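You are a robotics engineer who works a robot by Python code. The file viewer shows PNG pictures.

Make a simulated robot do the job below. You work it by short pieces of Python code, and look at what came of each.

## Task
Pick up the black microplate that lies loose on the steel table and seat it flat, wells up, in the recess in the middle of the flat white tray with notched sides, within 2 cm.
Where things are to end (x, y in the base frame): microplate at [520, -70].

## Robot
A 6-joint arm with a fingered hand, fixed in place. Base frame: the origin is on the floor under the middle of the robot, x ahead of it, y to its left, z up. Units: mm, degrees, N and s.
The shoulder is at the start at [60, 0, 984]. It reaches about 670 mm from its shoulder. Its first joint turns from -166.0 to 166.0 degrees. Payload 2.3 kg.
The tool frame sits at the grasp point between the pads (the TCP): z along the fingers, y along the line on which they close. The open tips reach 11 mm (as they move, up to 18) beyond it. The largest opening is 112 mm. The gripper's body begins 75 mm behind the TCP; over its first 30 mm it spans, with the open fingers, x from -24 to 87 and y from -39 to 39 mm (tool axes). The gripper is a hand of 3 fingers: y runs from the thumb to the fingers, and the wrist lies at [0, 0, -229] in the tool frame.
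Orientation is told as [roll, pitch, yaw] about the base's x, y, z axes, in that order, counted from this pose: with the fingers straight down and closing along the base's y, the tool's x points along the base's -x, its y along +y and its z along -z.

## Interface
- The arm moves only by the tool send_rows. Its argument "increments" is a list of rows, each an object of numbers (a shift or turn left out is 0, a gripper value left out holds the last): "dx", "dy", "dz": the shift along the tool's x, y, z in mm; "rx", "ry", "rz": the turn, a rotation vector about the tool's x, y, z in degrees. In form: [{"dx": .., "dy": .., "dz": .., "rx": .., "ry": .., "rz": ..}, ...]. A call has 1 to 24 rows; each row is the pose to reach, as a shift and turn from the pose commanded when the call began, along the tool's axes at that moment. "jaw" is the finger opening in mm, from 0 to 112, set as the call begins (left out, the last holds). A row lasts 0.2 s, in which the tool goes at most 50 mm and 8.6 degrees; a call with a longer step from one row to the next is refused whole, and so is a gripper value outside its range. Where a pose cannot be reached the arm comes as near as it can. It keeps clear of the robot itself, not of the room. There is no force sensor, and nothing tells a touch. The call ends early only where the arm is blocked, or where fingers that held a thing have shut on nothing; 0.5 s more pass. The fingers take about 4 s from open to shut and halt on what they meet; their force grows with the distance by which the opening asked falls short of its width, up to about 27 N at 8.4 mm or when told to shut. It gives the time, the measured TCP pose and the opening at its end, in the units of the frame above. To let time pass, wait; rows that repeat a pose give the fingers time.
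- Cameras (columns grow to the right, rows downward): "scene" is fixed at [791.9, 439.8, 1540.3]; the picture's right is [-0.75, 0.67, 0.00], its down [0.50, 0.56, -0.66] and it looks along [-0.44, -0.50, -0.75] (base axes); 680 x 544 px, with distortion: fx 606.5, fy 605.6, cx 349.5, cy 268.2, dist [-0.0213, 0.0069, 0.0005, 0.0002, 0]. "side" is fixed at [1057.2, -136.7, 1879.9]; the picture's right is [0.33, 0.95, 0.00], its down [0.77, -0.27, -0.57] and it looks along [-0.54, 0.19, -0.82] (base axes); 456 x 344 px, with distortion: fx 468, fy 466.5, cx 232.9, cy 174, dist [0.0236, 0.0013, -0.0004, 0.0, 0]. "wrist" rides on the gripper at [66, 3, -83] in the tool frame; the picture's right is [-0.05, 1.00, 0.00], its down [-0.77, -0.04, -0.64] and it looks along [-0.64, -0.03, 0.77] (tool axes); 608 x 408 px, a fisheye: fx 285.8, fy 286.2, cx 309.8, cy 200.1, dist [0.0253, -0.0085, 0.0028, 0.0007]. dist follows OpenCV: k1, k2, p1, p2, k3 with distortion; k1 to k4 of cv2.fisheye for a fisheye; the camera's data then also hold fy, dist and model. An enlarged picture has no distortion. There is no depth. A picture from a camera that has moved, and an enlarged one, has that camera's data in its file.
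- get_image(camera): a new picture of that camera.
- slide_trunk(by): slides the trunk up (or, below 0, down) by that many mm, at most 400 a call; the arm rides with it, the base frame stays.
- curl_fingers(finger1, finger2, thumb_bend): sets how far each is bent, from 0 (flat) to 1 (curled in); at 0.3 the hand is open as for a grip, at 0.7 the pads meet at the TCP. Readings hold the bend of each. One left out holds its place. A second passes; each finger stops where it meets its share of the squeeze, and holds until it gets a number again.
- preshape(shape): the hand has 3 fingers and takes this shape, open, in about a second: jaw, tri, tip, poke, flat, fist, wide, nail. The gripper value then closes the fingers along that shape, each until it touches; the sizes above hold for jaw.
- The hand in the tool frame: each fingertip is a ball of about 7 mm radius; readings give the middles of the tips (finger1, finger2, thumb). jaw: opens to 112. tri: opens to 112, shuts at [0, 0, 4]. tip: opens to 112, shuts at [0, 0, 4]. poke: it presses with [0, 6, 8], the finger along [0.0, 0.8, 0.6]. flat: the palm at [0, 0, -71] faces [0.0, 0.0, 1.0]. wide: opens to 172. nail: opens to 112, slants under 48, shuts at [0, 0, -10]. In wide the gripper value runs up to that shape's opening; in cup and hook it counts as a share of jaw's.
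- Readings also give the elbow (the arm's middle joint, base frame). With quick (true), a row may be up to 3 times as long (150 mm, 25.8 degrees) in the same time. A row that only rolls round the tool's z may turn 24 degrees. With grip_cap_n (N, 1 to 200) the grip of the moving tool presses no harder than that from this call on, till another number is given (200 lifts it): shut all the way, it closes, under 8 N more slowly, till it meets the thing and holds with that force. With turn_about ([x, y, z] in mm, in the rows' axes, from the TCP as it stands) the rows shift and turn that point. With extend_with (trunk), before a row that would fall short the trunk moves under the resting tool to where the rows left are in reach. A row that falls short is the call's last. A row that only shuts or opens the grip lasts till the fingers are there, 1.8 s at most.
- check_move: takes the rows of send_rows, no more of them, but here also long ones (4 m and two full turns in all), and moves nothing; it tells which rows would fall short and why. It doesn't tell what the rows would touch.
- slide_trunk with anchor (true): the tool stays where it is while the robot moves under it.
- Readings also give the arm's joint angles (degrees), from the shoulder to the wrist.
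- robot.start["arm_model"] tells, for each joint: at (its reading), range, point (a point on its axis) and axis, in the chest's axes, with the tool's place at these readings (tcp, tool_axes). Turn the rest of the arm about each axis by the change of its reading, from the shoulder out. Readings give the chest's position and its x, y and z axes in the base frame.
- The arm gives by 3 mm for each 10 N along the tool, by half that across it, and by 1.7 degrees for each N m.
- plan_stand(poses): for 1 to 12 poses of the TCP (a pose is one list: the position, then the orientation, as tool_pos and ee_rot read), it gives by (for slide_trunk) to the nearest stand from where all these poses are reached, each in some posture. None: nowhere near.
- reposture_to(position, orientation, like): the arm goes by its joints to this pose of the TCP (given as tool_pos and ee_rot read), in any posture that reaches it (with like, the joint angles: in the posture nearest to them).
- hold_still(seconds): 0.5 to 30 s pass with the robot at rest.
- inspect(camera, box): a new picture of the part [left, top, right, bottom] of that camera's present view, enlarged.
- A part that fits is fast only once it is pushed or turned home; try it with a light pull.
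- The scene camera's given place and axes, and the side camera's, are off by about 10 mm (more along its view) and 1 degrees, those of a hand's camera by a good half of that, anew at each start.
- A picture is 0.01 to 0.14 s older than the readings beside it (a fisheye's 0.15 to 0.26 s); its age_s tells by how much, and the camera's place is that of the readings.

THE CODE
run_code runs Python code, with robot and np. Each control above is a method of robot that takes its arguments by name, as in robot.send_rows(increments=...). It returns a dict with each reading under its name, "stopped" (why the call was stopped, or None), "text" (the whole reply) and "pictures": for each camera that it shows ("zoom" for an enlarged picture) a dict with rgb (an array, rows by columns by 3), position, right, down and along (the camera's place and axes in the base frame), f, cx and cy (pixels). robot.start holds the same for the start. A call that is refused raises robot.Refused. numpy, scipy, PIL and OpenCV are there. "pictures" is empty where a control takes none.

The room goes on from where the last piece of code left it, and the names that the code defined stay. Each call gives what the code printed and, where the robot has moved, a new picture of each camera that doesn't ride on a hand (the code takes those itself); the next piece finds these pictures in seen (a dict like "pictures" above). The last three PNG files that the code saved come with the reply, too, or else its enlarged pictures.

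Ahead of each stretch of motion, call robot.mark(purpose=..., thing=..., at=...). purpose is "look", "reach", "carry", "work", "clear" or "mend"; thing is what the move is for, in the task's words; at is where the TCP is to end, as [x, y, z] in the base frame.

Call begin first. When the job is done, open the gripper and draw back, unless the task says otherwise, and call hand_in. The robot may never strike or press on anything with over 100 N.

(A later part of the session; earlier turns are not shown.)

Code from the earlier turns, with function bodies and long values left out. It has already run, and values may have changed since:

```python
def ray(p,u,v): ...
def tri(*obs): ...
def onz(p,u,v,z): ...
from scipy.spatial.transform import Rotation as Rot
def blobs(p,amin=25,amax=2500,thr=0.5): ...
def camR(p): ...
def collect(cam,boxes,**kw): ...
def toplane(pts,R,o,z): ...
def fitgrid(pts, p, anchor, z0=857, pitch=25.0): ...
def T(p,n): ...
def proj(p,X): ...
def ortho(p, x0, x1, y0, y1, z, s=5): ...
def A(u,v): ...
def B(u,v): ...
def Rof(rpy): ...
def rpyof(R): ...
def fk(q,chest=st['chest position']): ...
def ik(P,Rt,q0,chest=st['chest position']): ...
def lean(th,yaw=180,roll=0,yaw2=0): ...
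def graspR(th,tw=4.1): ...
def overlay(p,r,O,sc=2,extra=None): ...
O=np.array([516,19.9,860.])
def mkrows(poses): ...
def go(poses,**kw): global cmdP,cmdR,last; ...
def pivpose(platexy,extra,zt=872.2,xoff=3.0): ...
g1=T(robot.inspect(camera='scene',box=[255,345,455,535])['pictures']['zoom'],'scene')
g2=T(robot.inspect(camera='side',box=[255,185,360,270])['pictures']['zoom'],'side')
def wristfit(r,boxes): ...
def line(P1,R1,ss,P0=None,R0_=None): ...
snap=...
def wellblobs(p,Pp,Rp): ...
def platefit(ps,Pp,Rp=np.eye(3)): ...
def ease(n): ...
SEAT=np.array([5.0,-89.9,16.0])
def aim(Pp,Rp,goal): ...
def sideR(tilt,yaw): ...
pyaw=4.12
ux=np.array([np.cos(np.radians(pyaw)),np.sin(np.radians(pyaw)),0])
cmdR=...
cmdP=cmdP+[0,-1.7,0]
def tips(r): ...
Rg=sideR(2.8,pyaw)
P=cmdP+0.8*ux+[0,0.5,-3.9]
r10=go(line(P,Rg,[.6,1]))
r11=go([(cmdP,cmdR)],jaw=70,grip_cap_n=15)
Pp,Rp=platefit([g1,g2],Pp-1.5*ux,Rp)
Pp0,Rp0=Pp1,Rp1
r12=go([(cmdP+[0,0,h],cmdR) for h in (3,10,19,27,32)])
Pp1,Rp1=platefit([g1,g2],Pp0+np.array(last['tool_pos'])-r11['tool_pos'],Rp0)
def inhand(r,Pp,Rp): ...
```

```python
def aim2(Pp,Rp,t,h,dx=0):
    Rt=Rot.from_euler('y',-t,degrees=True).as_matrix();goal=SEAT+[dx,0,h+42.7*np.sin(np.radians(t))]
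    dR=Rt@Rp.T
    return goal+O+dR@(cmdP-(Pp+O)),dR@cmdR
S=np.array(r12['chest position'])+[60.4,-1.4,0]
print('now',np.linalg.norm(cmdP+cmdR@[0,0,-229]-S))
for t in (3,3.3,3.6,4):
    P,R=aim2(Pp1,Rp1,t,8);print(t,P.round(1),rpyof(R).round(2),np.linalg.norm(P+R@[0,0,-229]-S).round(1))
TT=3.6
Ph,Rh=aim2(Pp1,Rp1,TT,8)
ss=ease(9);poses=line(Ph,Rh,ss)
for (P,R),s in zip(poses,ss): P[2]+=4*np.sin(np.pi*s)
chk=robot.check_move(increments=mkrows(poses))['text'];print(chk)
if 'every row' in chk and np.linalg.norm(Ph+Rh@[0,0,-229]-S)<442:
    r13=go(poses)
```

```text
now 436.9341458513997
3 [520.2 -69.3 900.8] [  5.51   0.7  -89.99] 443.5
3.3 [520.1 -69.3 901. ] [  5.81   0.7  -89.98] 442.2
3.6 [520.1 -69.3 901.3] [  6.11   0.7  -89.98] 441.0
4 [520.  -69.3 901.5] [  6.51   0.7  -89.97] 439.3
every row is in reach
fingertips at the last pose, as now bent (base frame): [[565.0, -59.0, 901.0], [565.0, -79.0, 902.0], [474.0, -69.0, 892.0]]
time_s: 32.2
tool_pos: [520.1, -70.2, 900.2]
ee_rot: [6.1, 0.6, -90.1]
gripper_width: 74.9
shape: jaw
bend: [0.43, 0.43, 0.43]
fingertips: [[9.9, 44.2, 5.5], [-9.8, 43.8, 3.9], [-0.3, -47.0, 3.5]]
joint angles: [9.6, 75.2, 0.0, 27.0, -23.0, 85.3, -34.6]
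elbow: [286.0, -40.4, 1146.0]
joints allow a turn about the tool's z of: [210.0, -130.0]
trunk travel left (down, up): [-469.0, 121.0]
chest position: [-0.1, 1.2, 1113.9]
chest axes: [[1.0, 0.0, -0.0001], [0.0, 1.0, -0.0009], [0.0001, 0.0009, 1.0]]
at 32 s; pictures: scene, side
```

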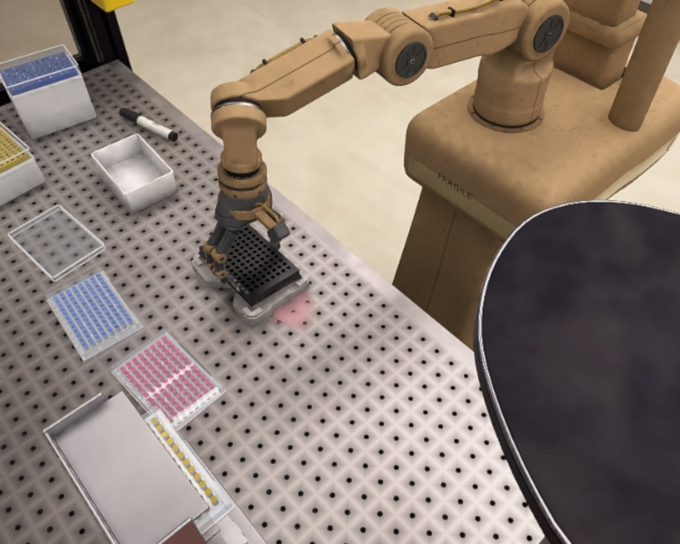

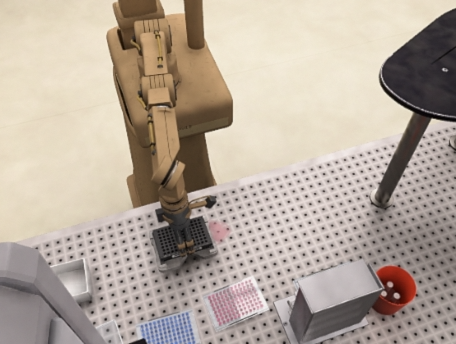

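```python
BX1,BX2=[180,205,330,335],[141,203,229,275]
snap(last,BX1,BX2)
Pp2,Rp2=platefit([g1,g2],SEAT+[0,0,10.2],Rot.from_euler('y',-TT,degrees=True).as_matrix())
def corners(Pp,Rp): return np.array([(Pp+Rp@[x,y,0]) for x in (-42.74,42.74) for y in (-63.88,63.88)]).round(2)
print(corners(Pp2,Rp2),inhand(last,Pp2,Rp2))
```

```text
plate bottom centre (table) [  5.03 -89.81  25.83] rot [-0.1  -3.63 -0.06] n [(79, 83), (60, 62)] rms px 0.15
[[ -37.69 -153.65   23.24]
 [ -37.56  -25.89   23.01]
 [  47.61 -153.74   28.65]
 [  47.75  -25.98   28.42]] (array([ 0.14, -0.6 , 14.39]), array([0.7 , 2.47]))
at 32 s; pictures: a.png, b.png, c.png
```

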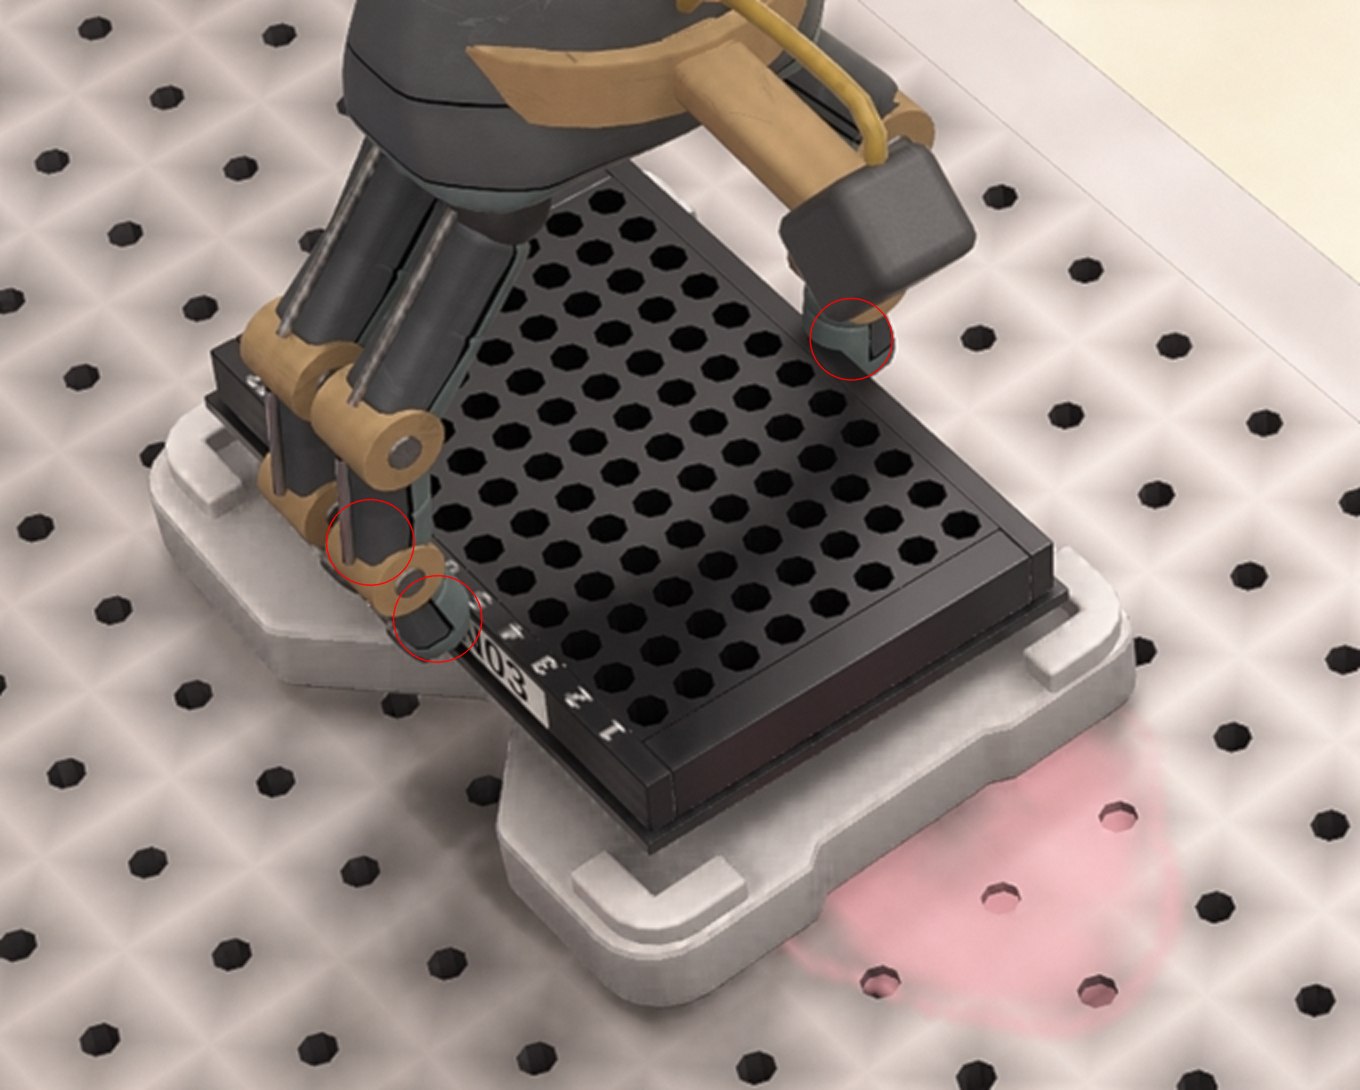

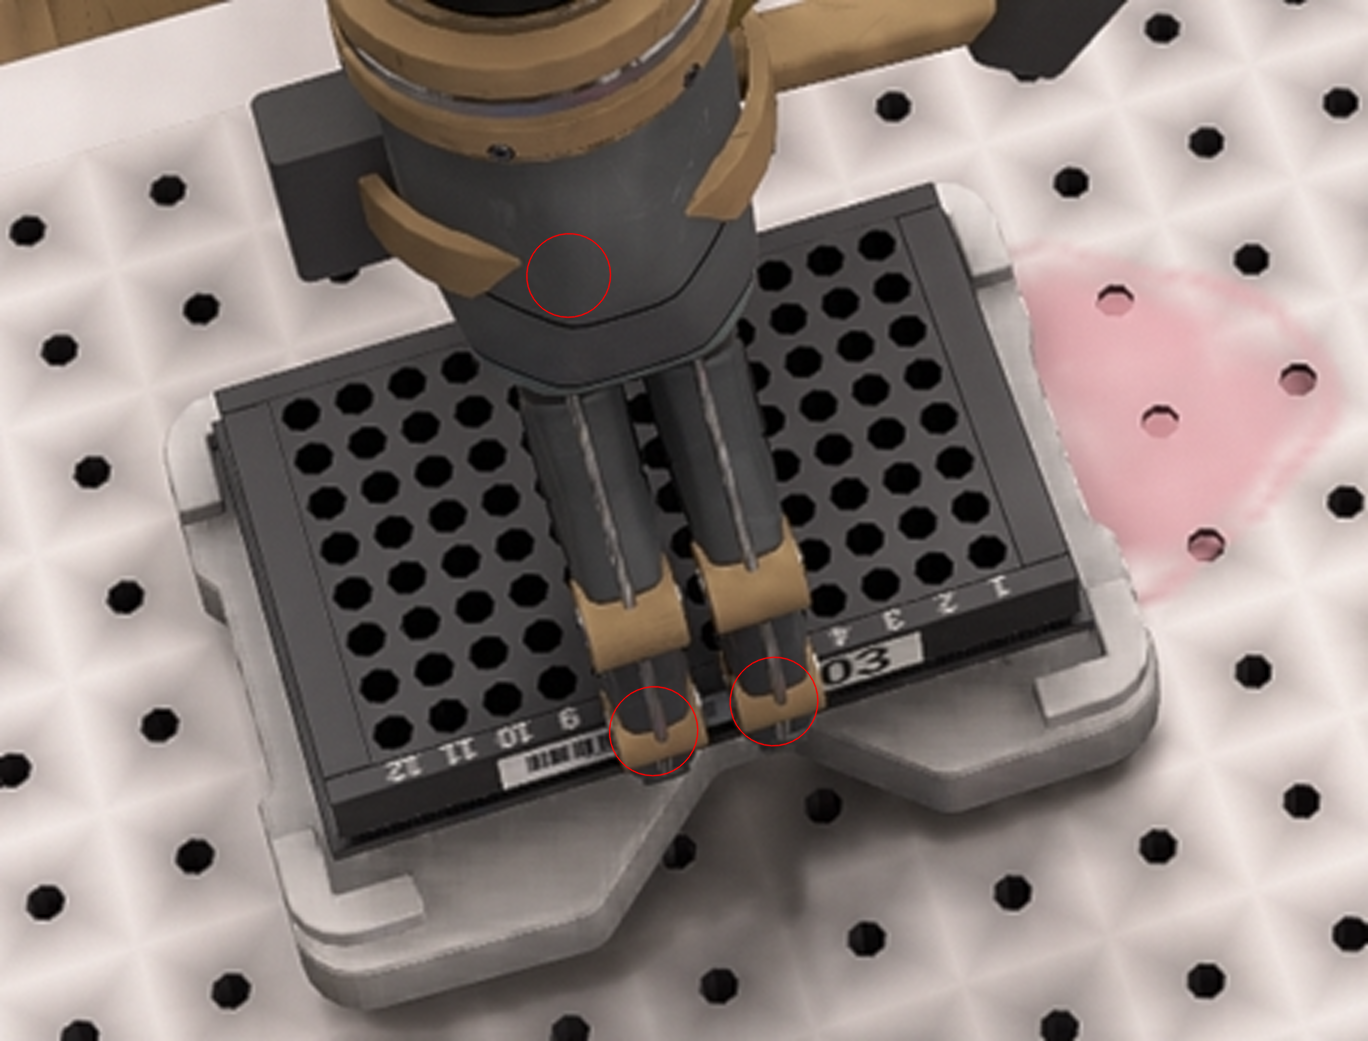

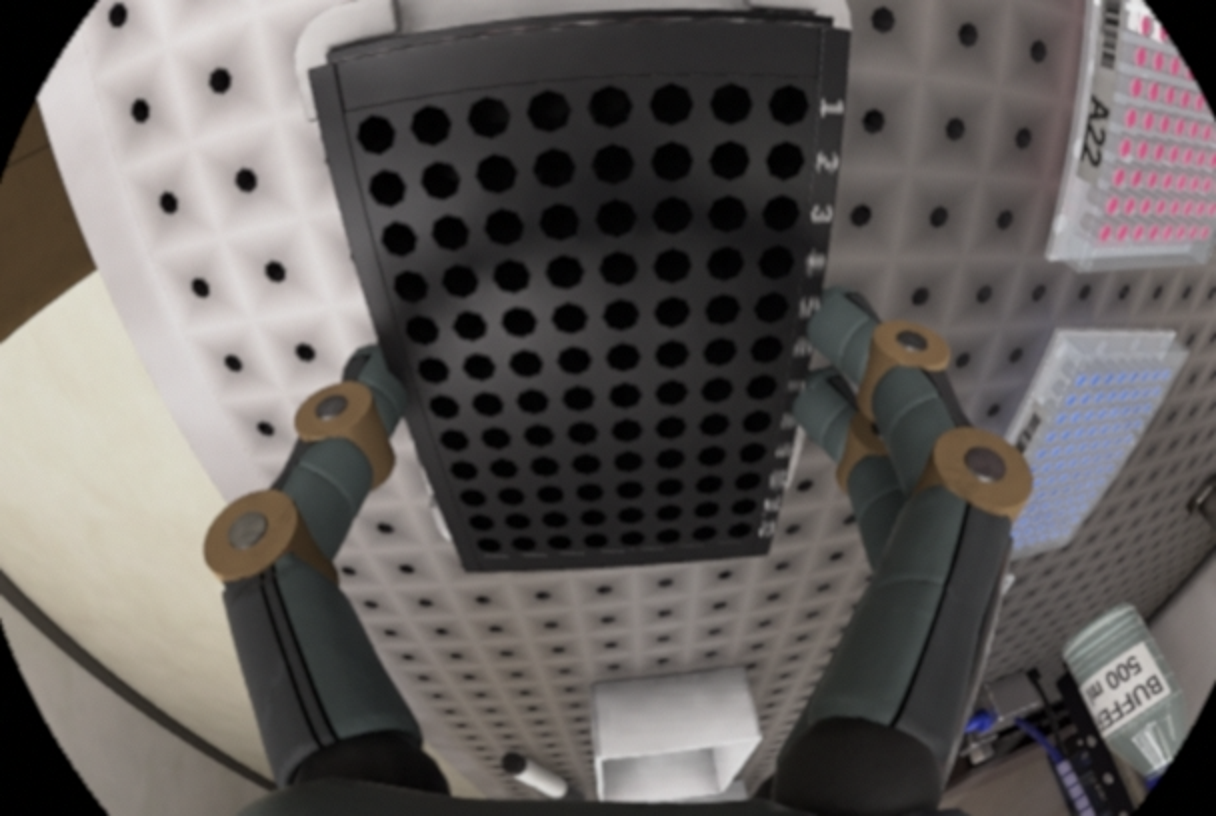

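```python
P,R=aim2(Pp2,Rp2,3.3,-1.0)
robot.mark(purpose='carry',thing='black microplate',at=P.round(1).tolist())
r14=go(line(P,R,[.2,.45,.7,.88,1]))
snap(last,BX1,BX2)
Pp3,Rp3=platefit([g1,g2],SEAT+[0,0,2],Rot.from_euler('y',-3,degrees=True).as_matrix())
print(corners(Pp3,Rp3),inhand(last,Pp3,Rp3))
```

```text
time_s: 33.6
tool_pos: [519.9, -69.7, 892.9]
ee_rot: [5.9, 0.7, -90.1]
gripper_width: 74.8
shape: jaw
bend: [0.43, 0.43, 0.43]
fingertips: [[9.9, 44.2, 5.5], [-9.8, 43.8, 3.9], [-0.3, -47.0, 3.5]]
joint angles: [9.6, 78.7, 0.0, 21.9, -23.9, 87.8, -35.6]
elbow: [290.2, -40.4, 1130.8]
joints allow a turn about the tool's z of: [210.0, -130.0]
trunk travel left (down, up): [-469.0, 121.0]
chest position: [-0.2, 1.2, 1113.9]
chest axes: [[1.0, 0.0, 0.0], [0.0, 1.0, -0.0009], [0.0, 0.0009, 1.0]]
plate bottom centre (table) [  5.24 -89.27  18.38] rot [ 0.01 -3.13 -0.04] n [(79, 82), (60, 62)] rms px 0.14
[[ -37.49 -153.12   16.03]
 [ -37.39  -25.36   16.06]
 [  47.86 -153.19   20.7 ]
 [  47.96  -25.43   20.72]] (array([ 0.15, -0.17, 14.59]), array([0.68, 2.77]))
at 34 s; pictures: scene, side, a.png, b.png, c.png
```

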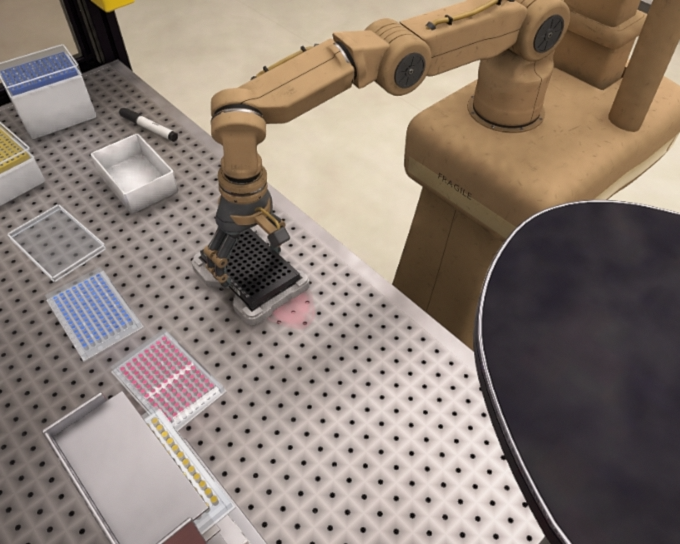

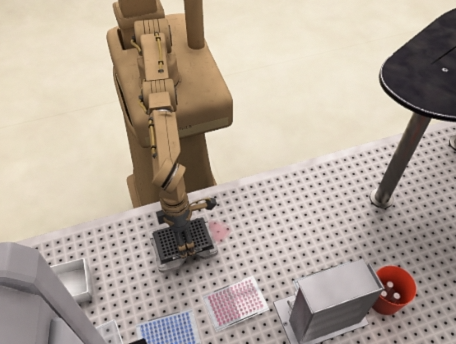

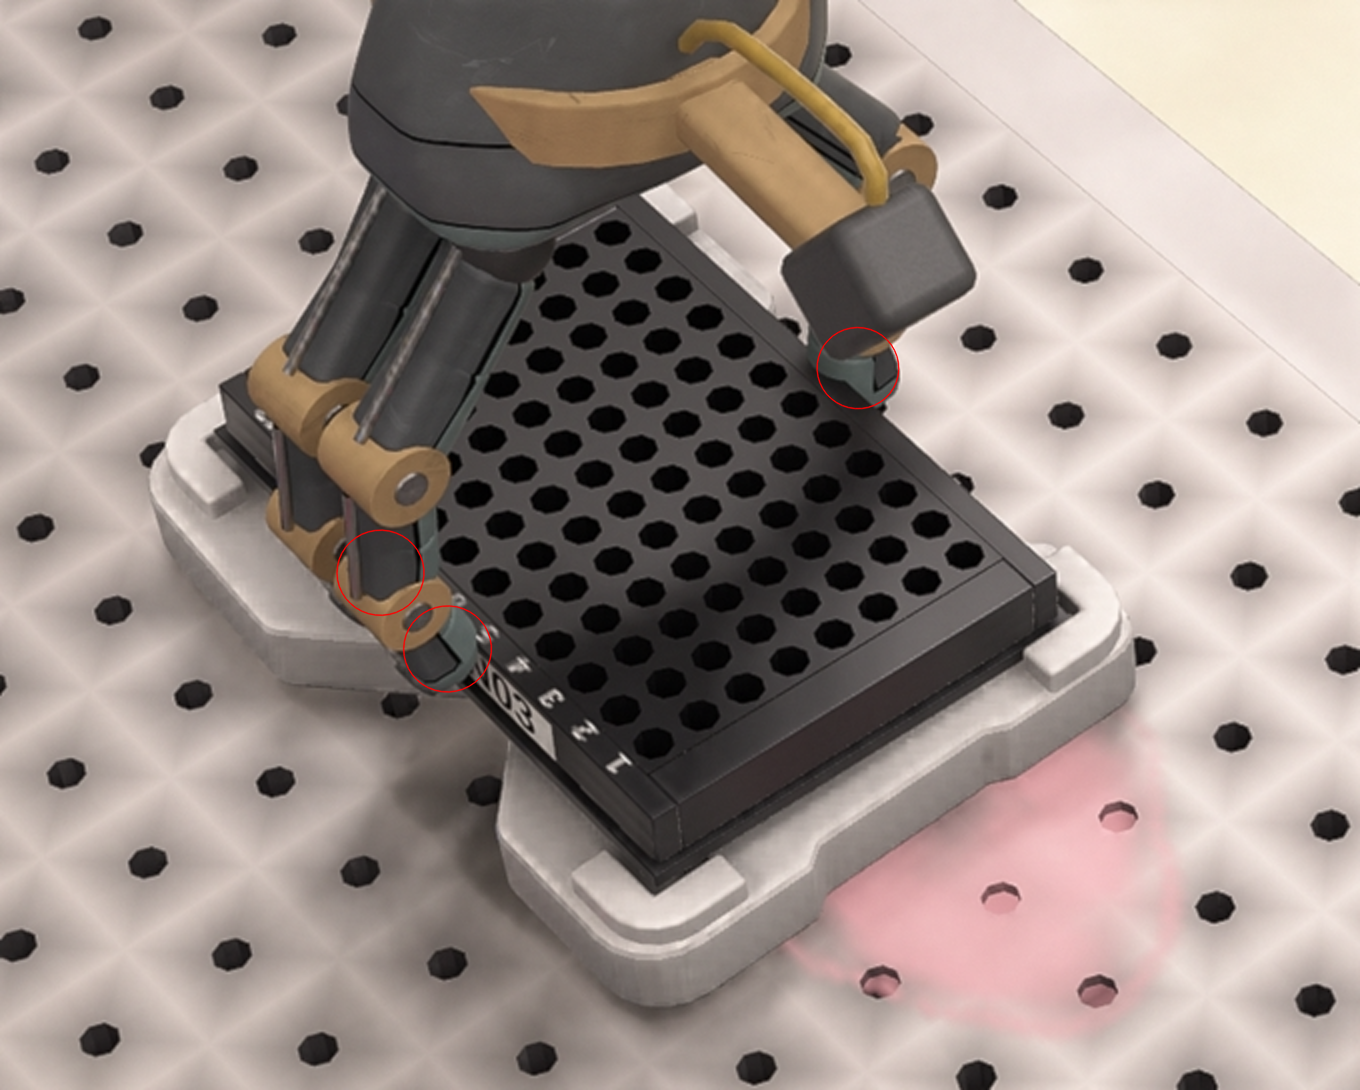

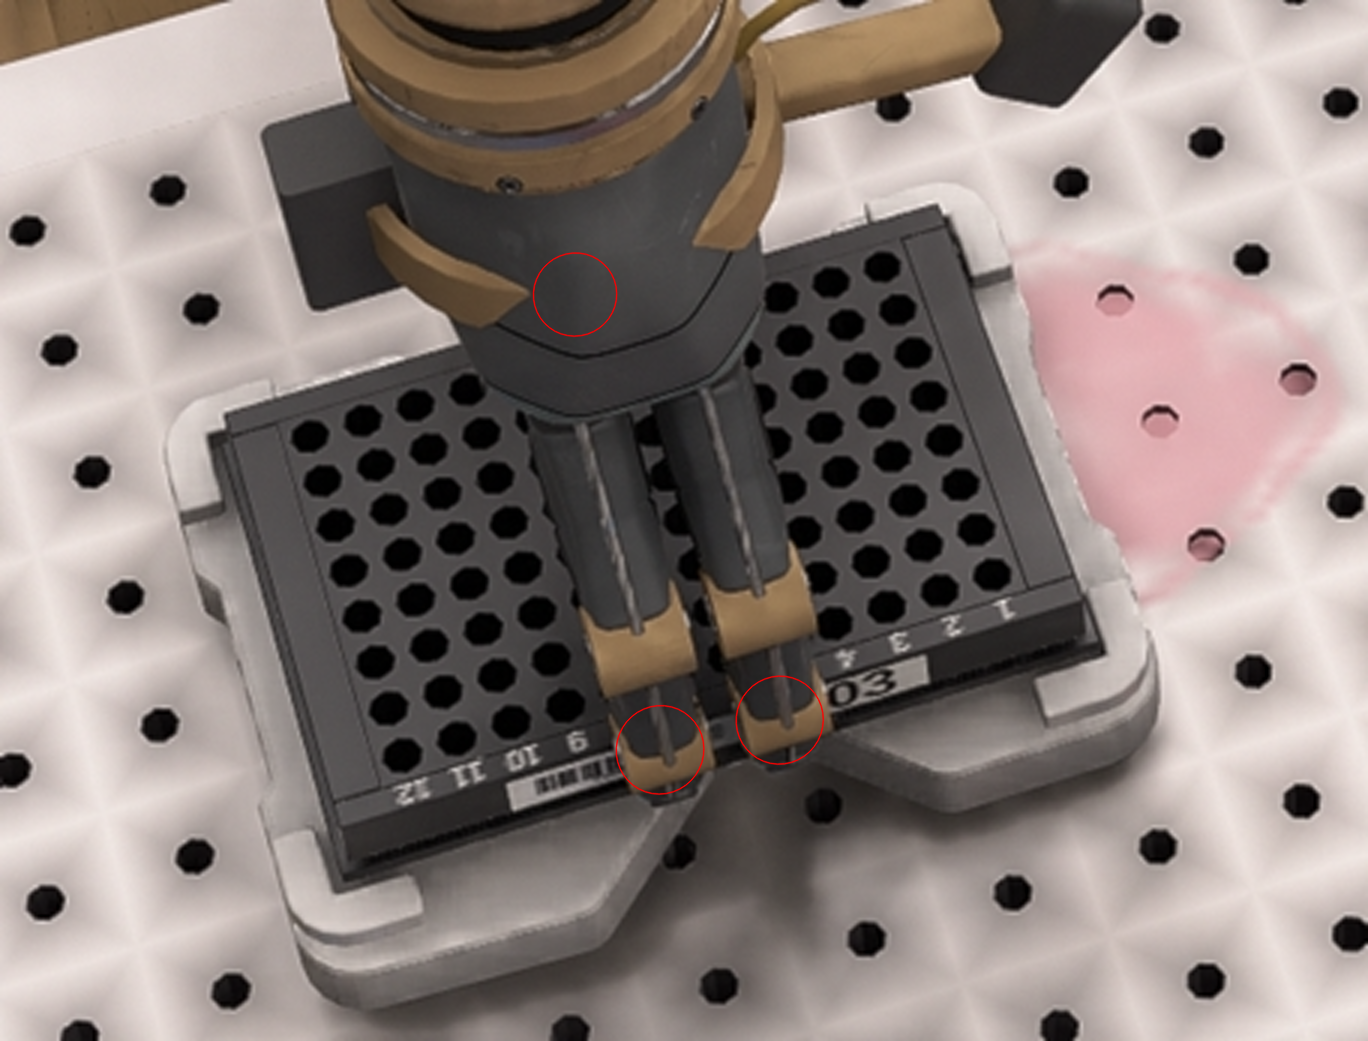

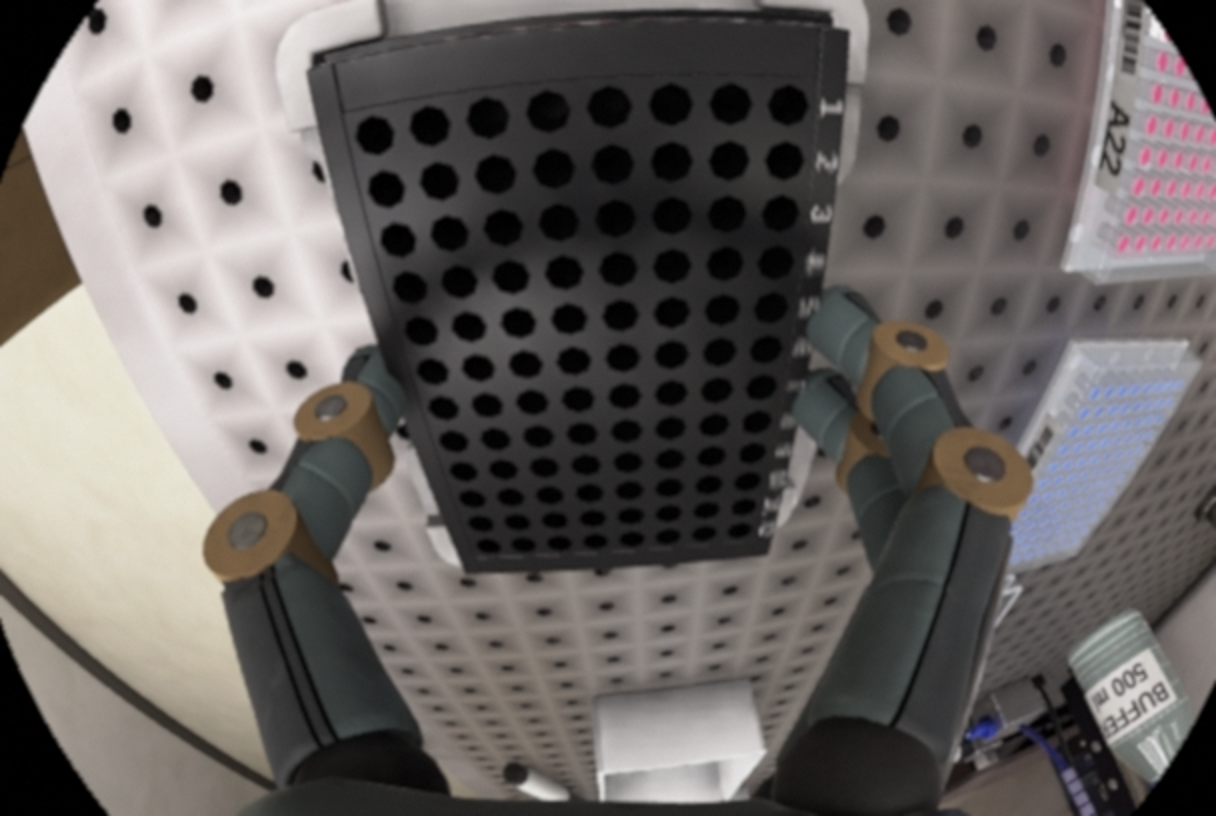

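```python
r15=go(line(cmdP+[-0.7,-0.4,-2.2],cmdR,[.6,1]))
robot.mark(purpose='clear',thing='black microplate',at=[480,-66,990])
r16=go([(cmdP,cmdR)],jaw=102)
snap(last,BX1,BX2)
Pp4,Rp4=platefit([g1,g2],SEAT+[0,0,.5],np.eye(3))
print(corners(Pp4,Rp4),tips(last))
```

```text
time_s: 34.1
tool_pos: [519.0, -70.5, 891.9]
ee_rot: [5.6, 0.6, -90.2]
gripper_width: 74.8
shape: jaw
bend: [0.43, 0.43, 0.43]
fingertips: [[9.9, 44.2, 5.5], [-9.8, 43.8, 3.9], [-0.4, -47.1, 3.3]]
joint angles: [9.6, 77.9, 0.0, 23.8, -23.5, 86.7, -35.2]
elbow: [287.4, -35.5, 1132.0]
joints allow a turn about the tool's z of: [210.0, -130.0]
trunk travel left (down, up): [-469.0, 121.0]
chest position: [-0.4, 1.3, 1114.0]
chest axes: [[1.0, 0.0, 0.0002], [0.0, 1.0, -0.0009], [-0.0002, 0.0009, 1.0]]
time_s: 35.7
tool_pos: [519.6, -71.2, 891.2]
ee_rot: [5.8, 0.9, -90.2]
gripper_width: 101.1
shape: jaw
bend: [0.34, 0.33, 0.34]
fingertips: [[10.1, 56.9, 5.2], [-10.2, 58.3, 3.1], [-0.2, -59.2, 2.8]]
joint angles: [9.7, 77.6, 0.0, 24.8, -23.0, 85.6, -34.9]
elbow: [286.2, -41.2, 1137.6]
joints allow a turn about the tool's z of: [210.0, -130.0]
trunk travel left (down, up): [-469.0, 121.0]
chest position: [-0.1, 1.2, 1113.9]
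chest axes: [[1.0, 0.0, -0.0001], [0.0, 1.0, -0.0009], [0.0001, 0.0009, 1.0]]
plate bottom centre (table) [  3.97 -89.21  16.04] rot [-0.    0.02  0.03] n [(80, 81), (57, 58)] rms px 0.15
[[ -38.74 -153.11   16.06]
 [ -38.8   -25.35   16.05]
 [  46.74 -153.08   16.04]
 [  46.68  -25.32   16.03]] [[  60.8  -81.2   31.9]
 [  61.9 -101.5   33.8]
 [ -55.   -91.    22.4]]
at 36 s; pictures: scene, side, a.png, b.png, c.png
```

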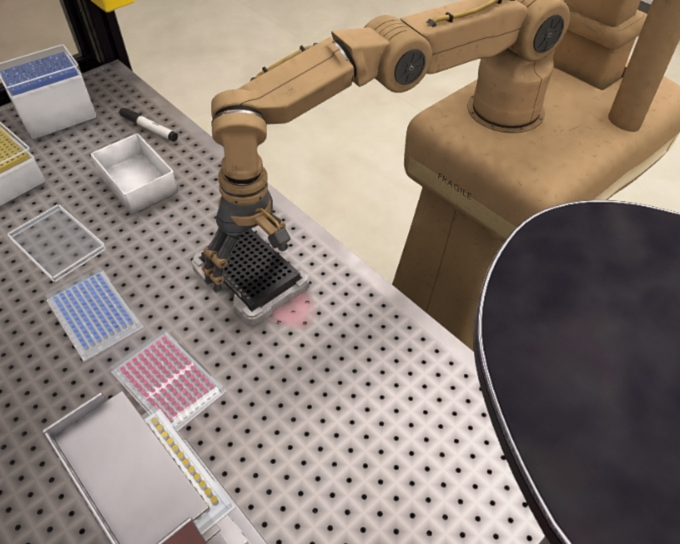

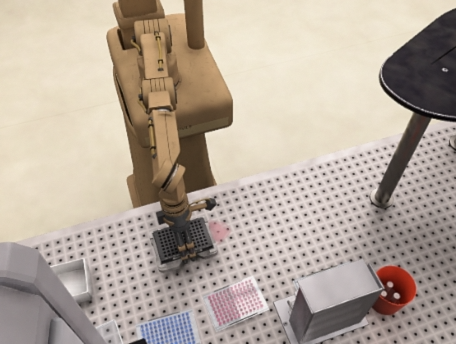

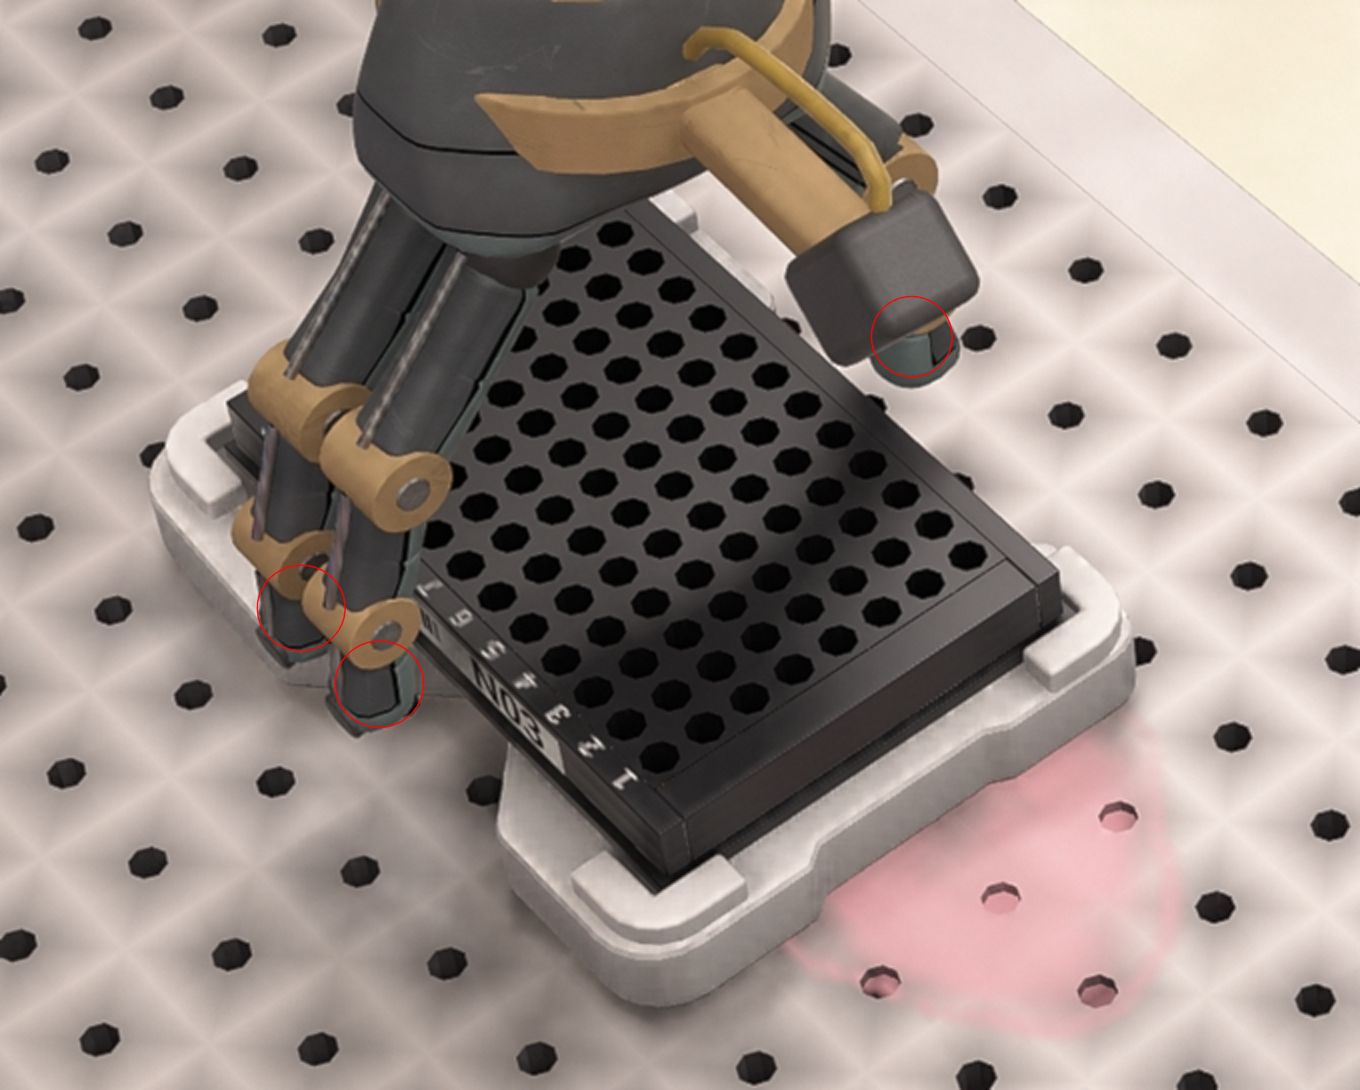

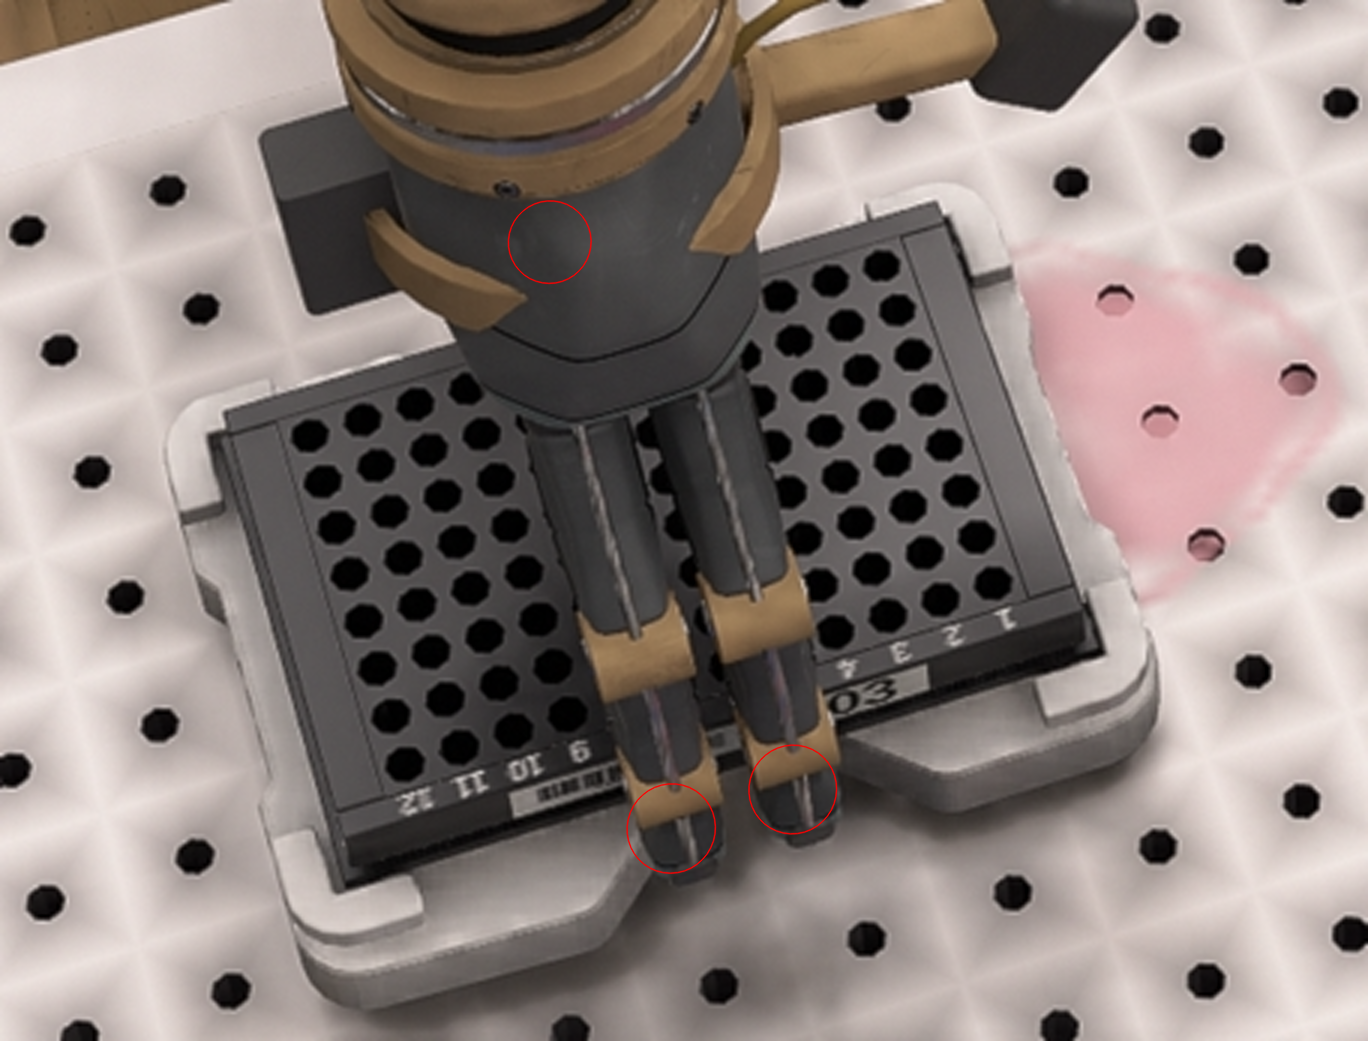

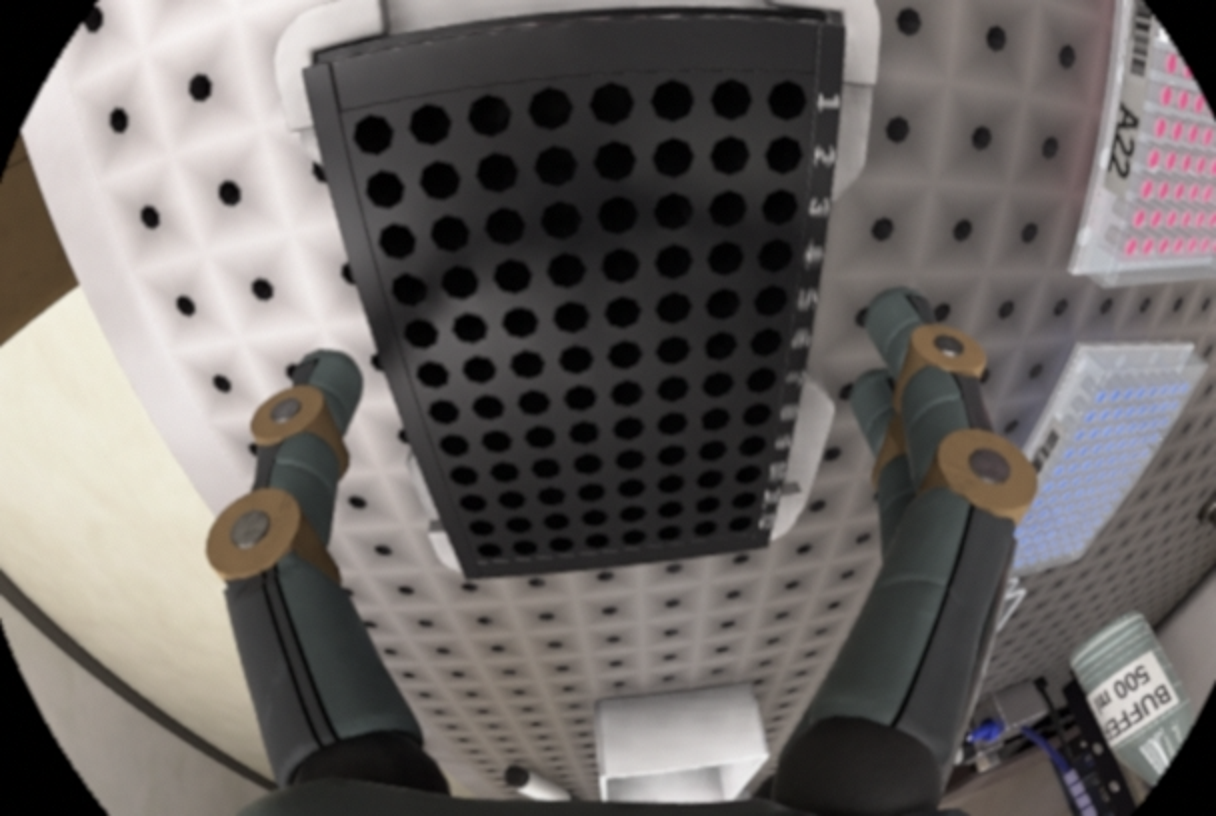

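```python
poses=[(cmdP+[x,0,z],cmdR) for x,z in ((-.5,7),(-2,22),(-8,45),(-20,72),(-34,96),(-45,113),(-50,120))]
chk=robot.check_move(increments=mkrows(poses))['text'];print(chk)
if 'every row' in chk:
    robot.mark(purpose='clear',thing='black microplate',at=poses[-1][0].round(1).tolist())
    go(poses,jaw=112)
    snap(last,BX1,BX2)
    Pp5,Rp5=platefit([g1,g2],Pp4,Rp4);print('base',(Pp5+O).round(1))
```

```text
every row is in reach
fingertips at the last pose, as now bent (base frame): [[527.0, -60.0, 1011.0], [528.0, -80.0, 1012.0], [411.0, -70.0, 1002.0]]
time_s: 37.7
tool_pos: [469.8, -70.9, 1010.6]
ee_rot: [6.0, 0.7, -90.1]
gripper_width: 110.5
shape: jaw
bend: [0.3, 0.3, 0.31]
fingertips: [[9.8, 63.6, 4.7], [-10.0, 63.3, 4.1], [0.5, -62.7, 2.8]]
joint angles: [11.0, 44.0, 0.0, 59.5, -22.3, 84.2, -35.7]
elbow: [236.5, -31.6, 1257.8]
joints allow a turn about the tool's z of: [200.0, -130.0]
trunk travel left (down, up): [-469.0, 121.0]
chest position: [-0.3, 1.2, 1113.9]
chest axes: [[1.0, 0.0, 0.0001], [0.0, 1.0, -0.0009], [-0.0001, 0.0009, 1.0]]
plate bottom centre (table) [  3.96 -89.24  16.03] rot [0.03 0.01 0.01] n [(92, 93), (86, 88)] rms px 0.12
base [520.  -69.3 876. ]
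at 38 s; pictures: scene, side, a.png, b.png, c.png
```

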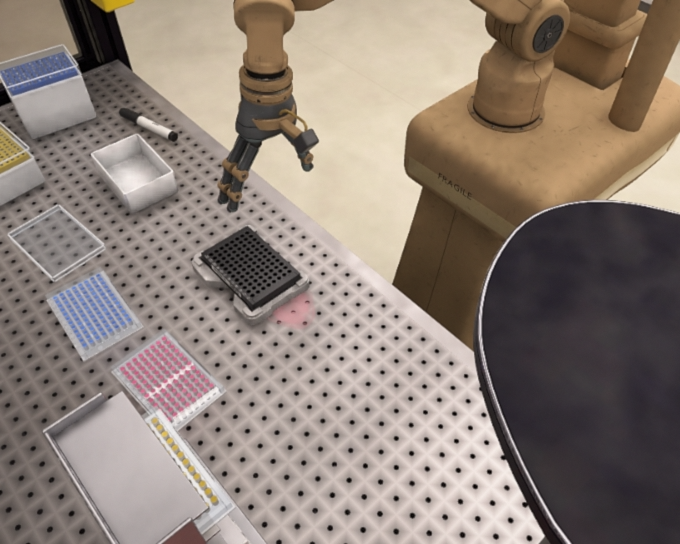

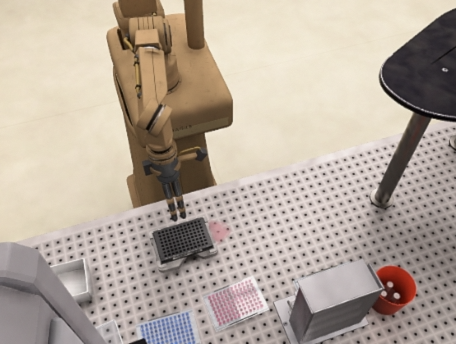

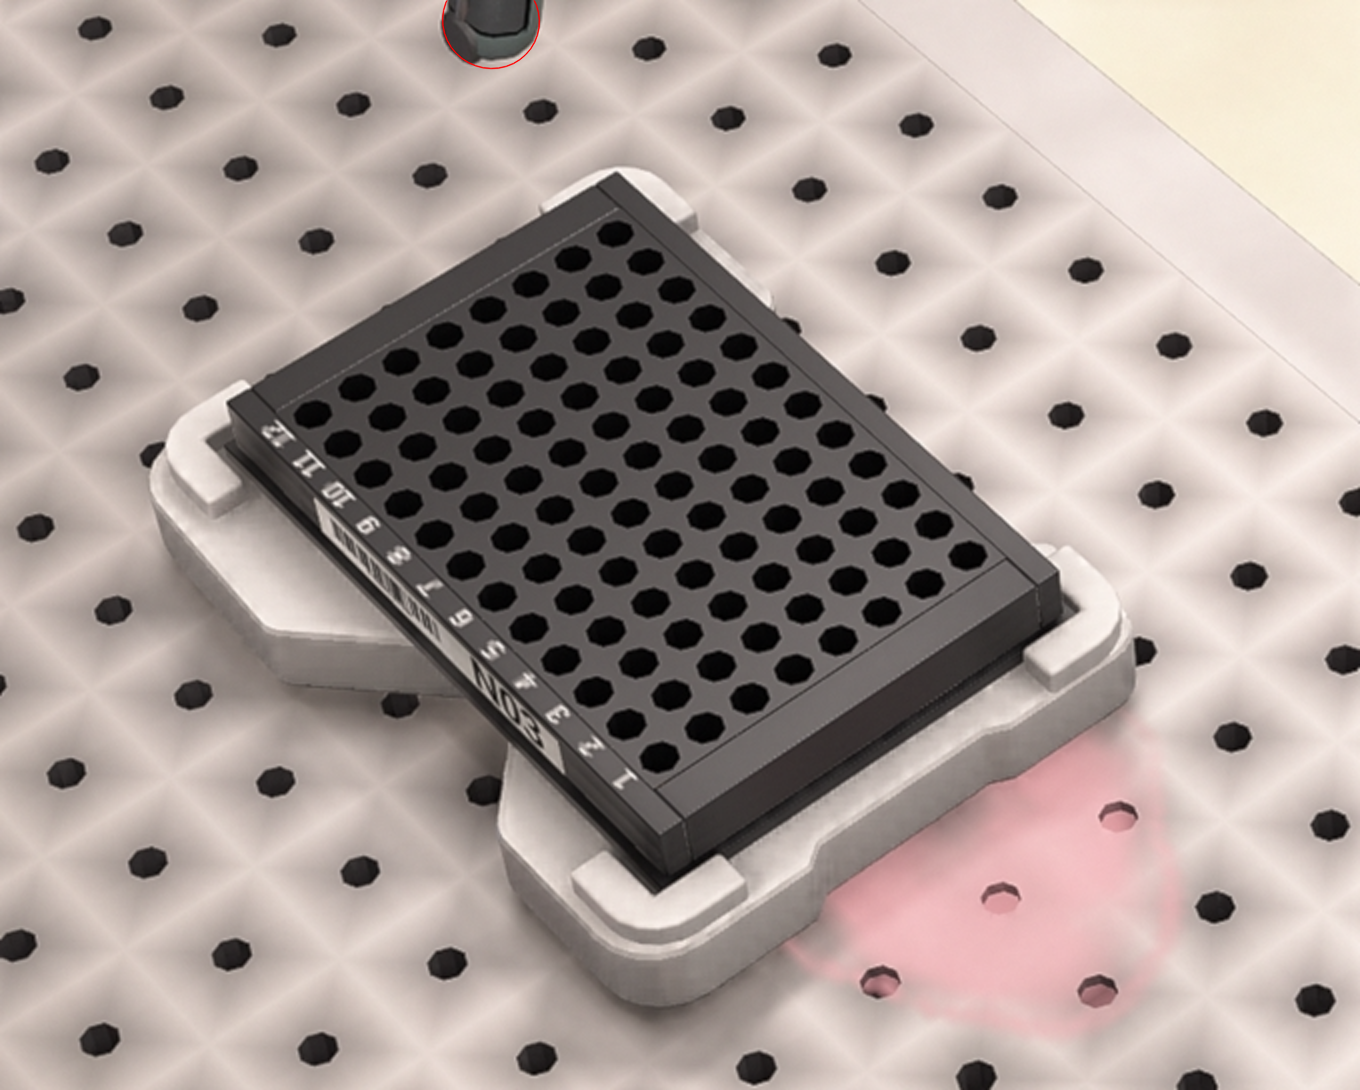

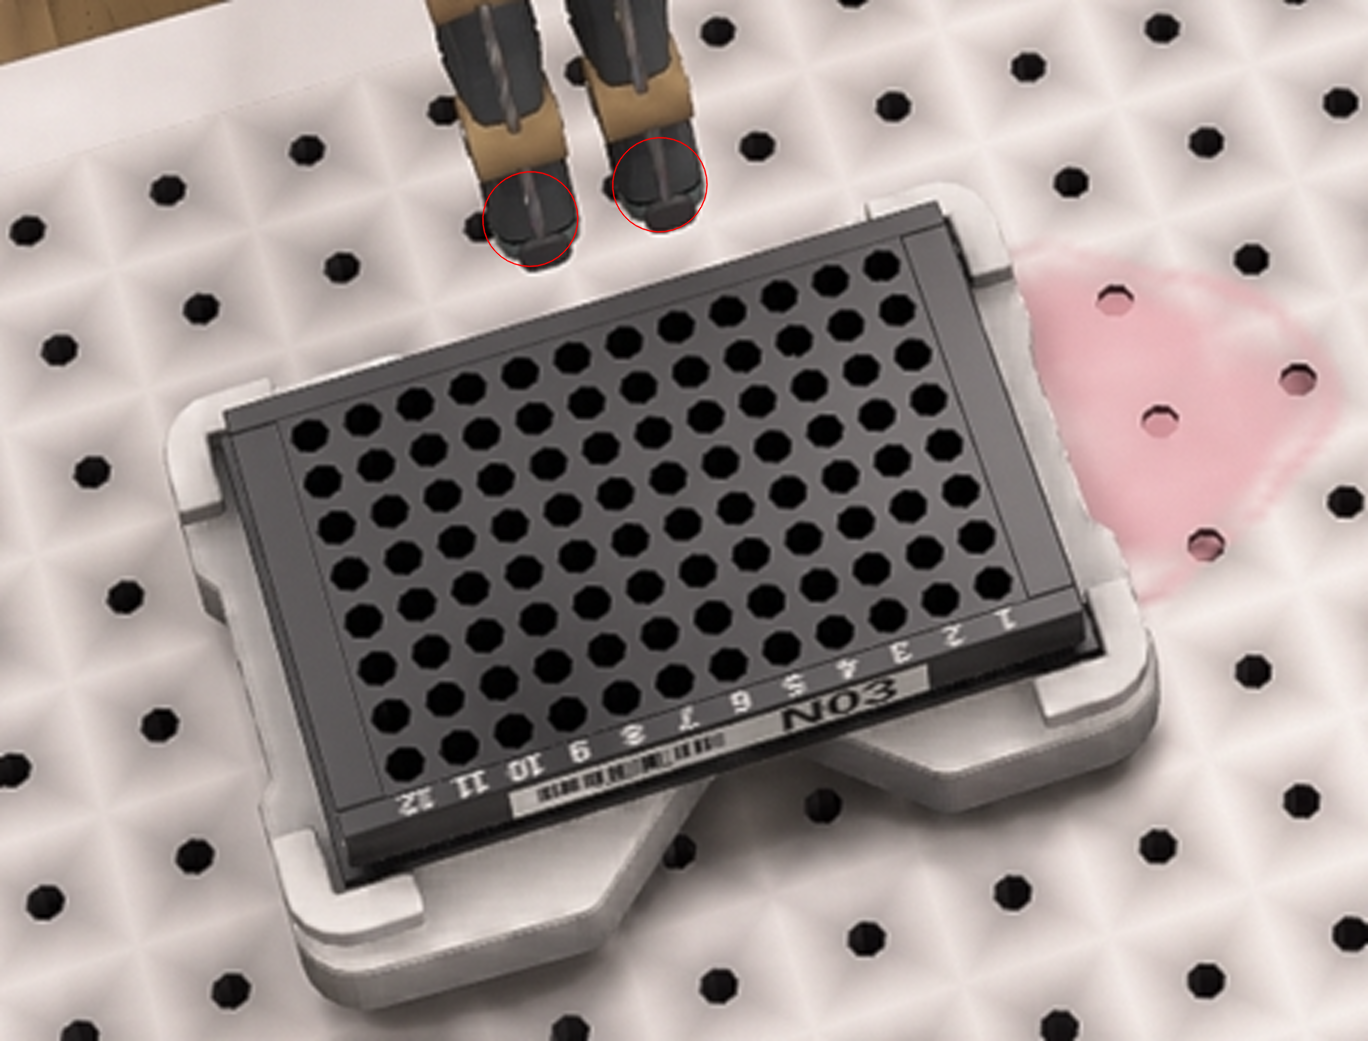

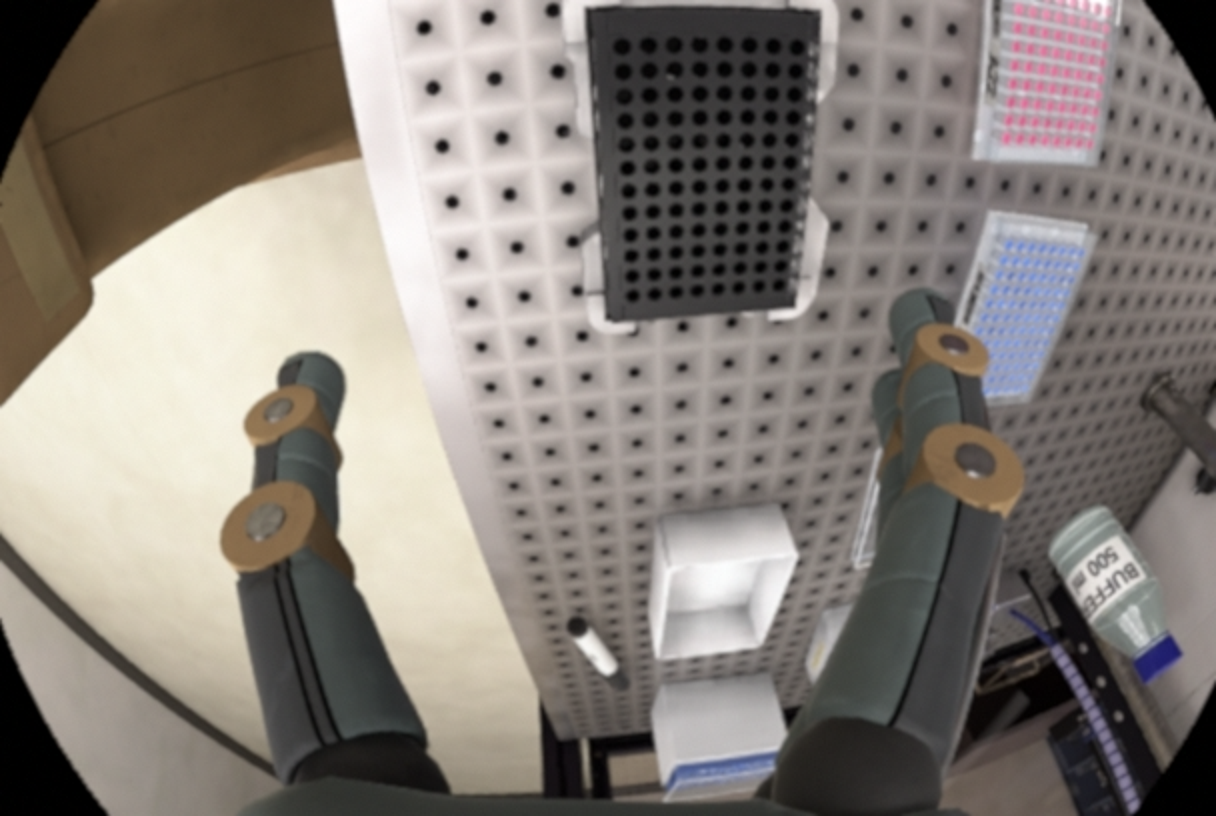

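Request:
hand_in()

```text
Handed in.
```

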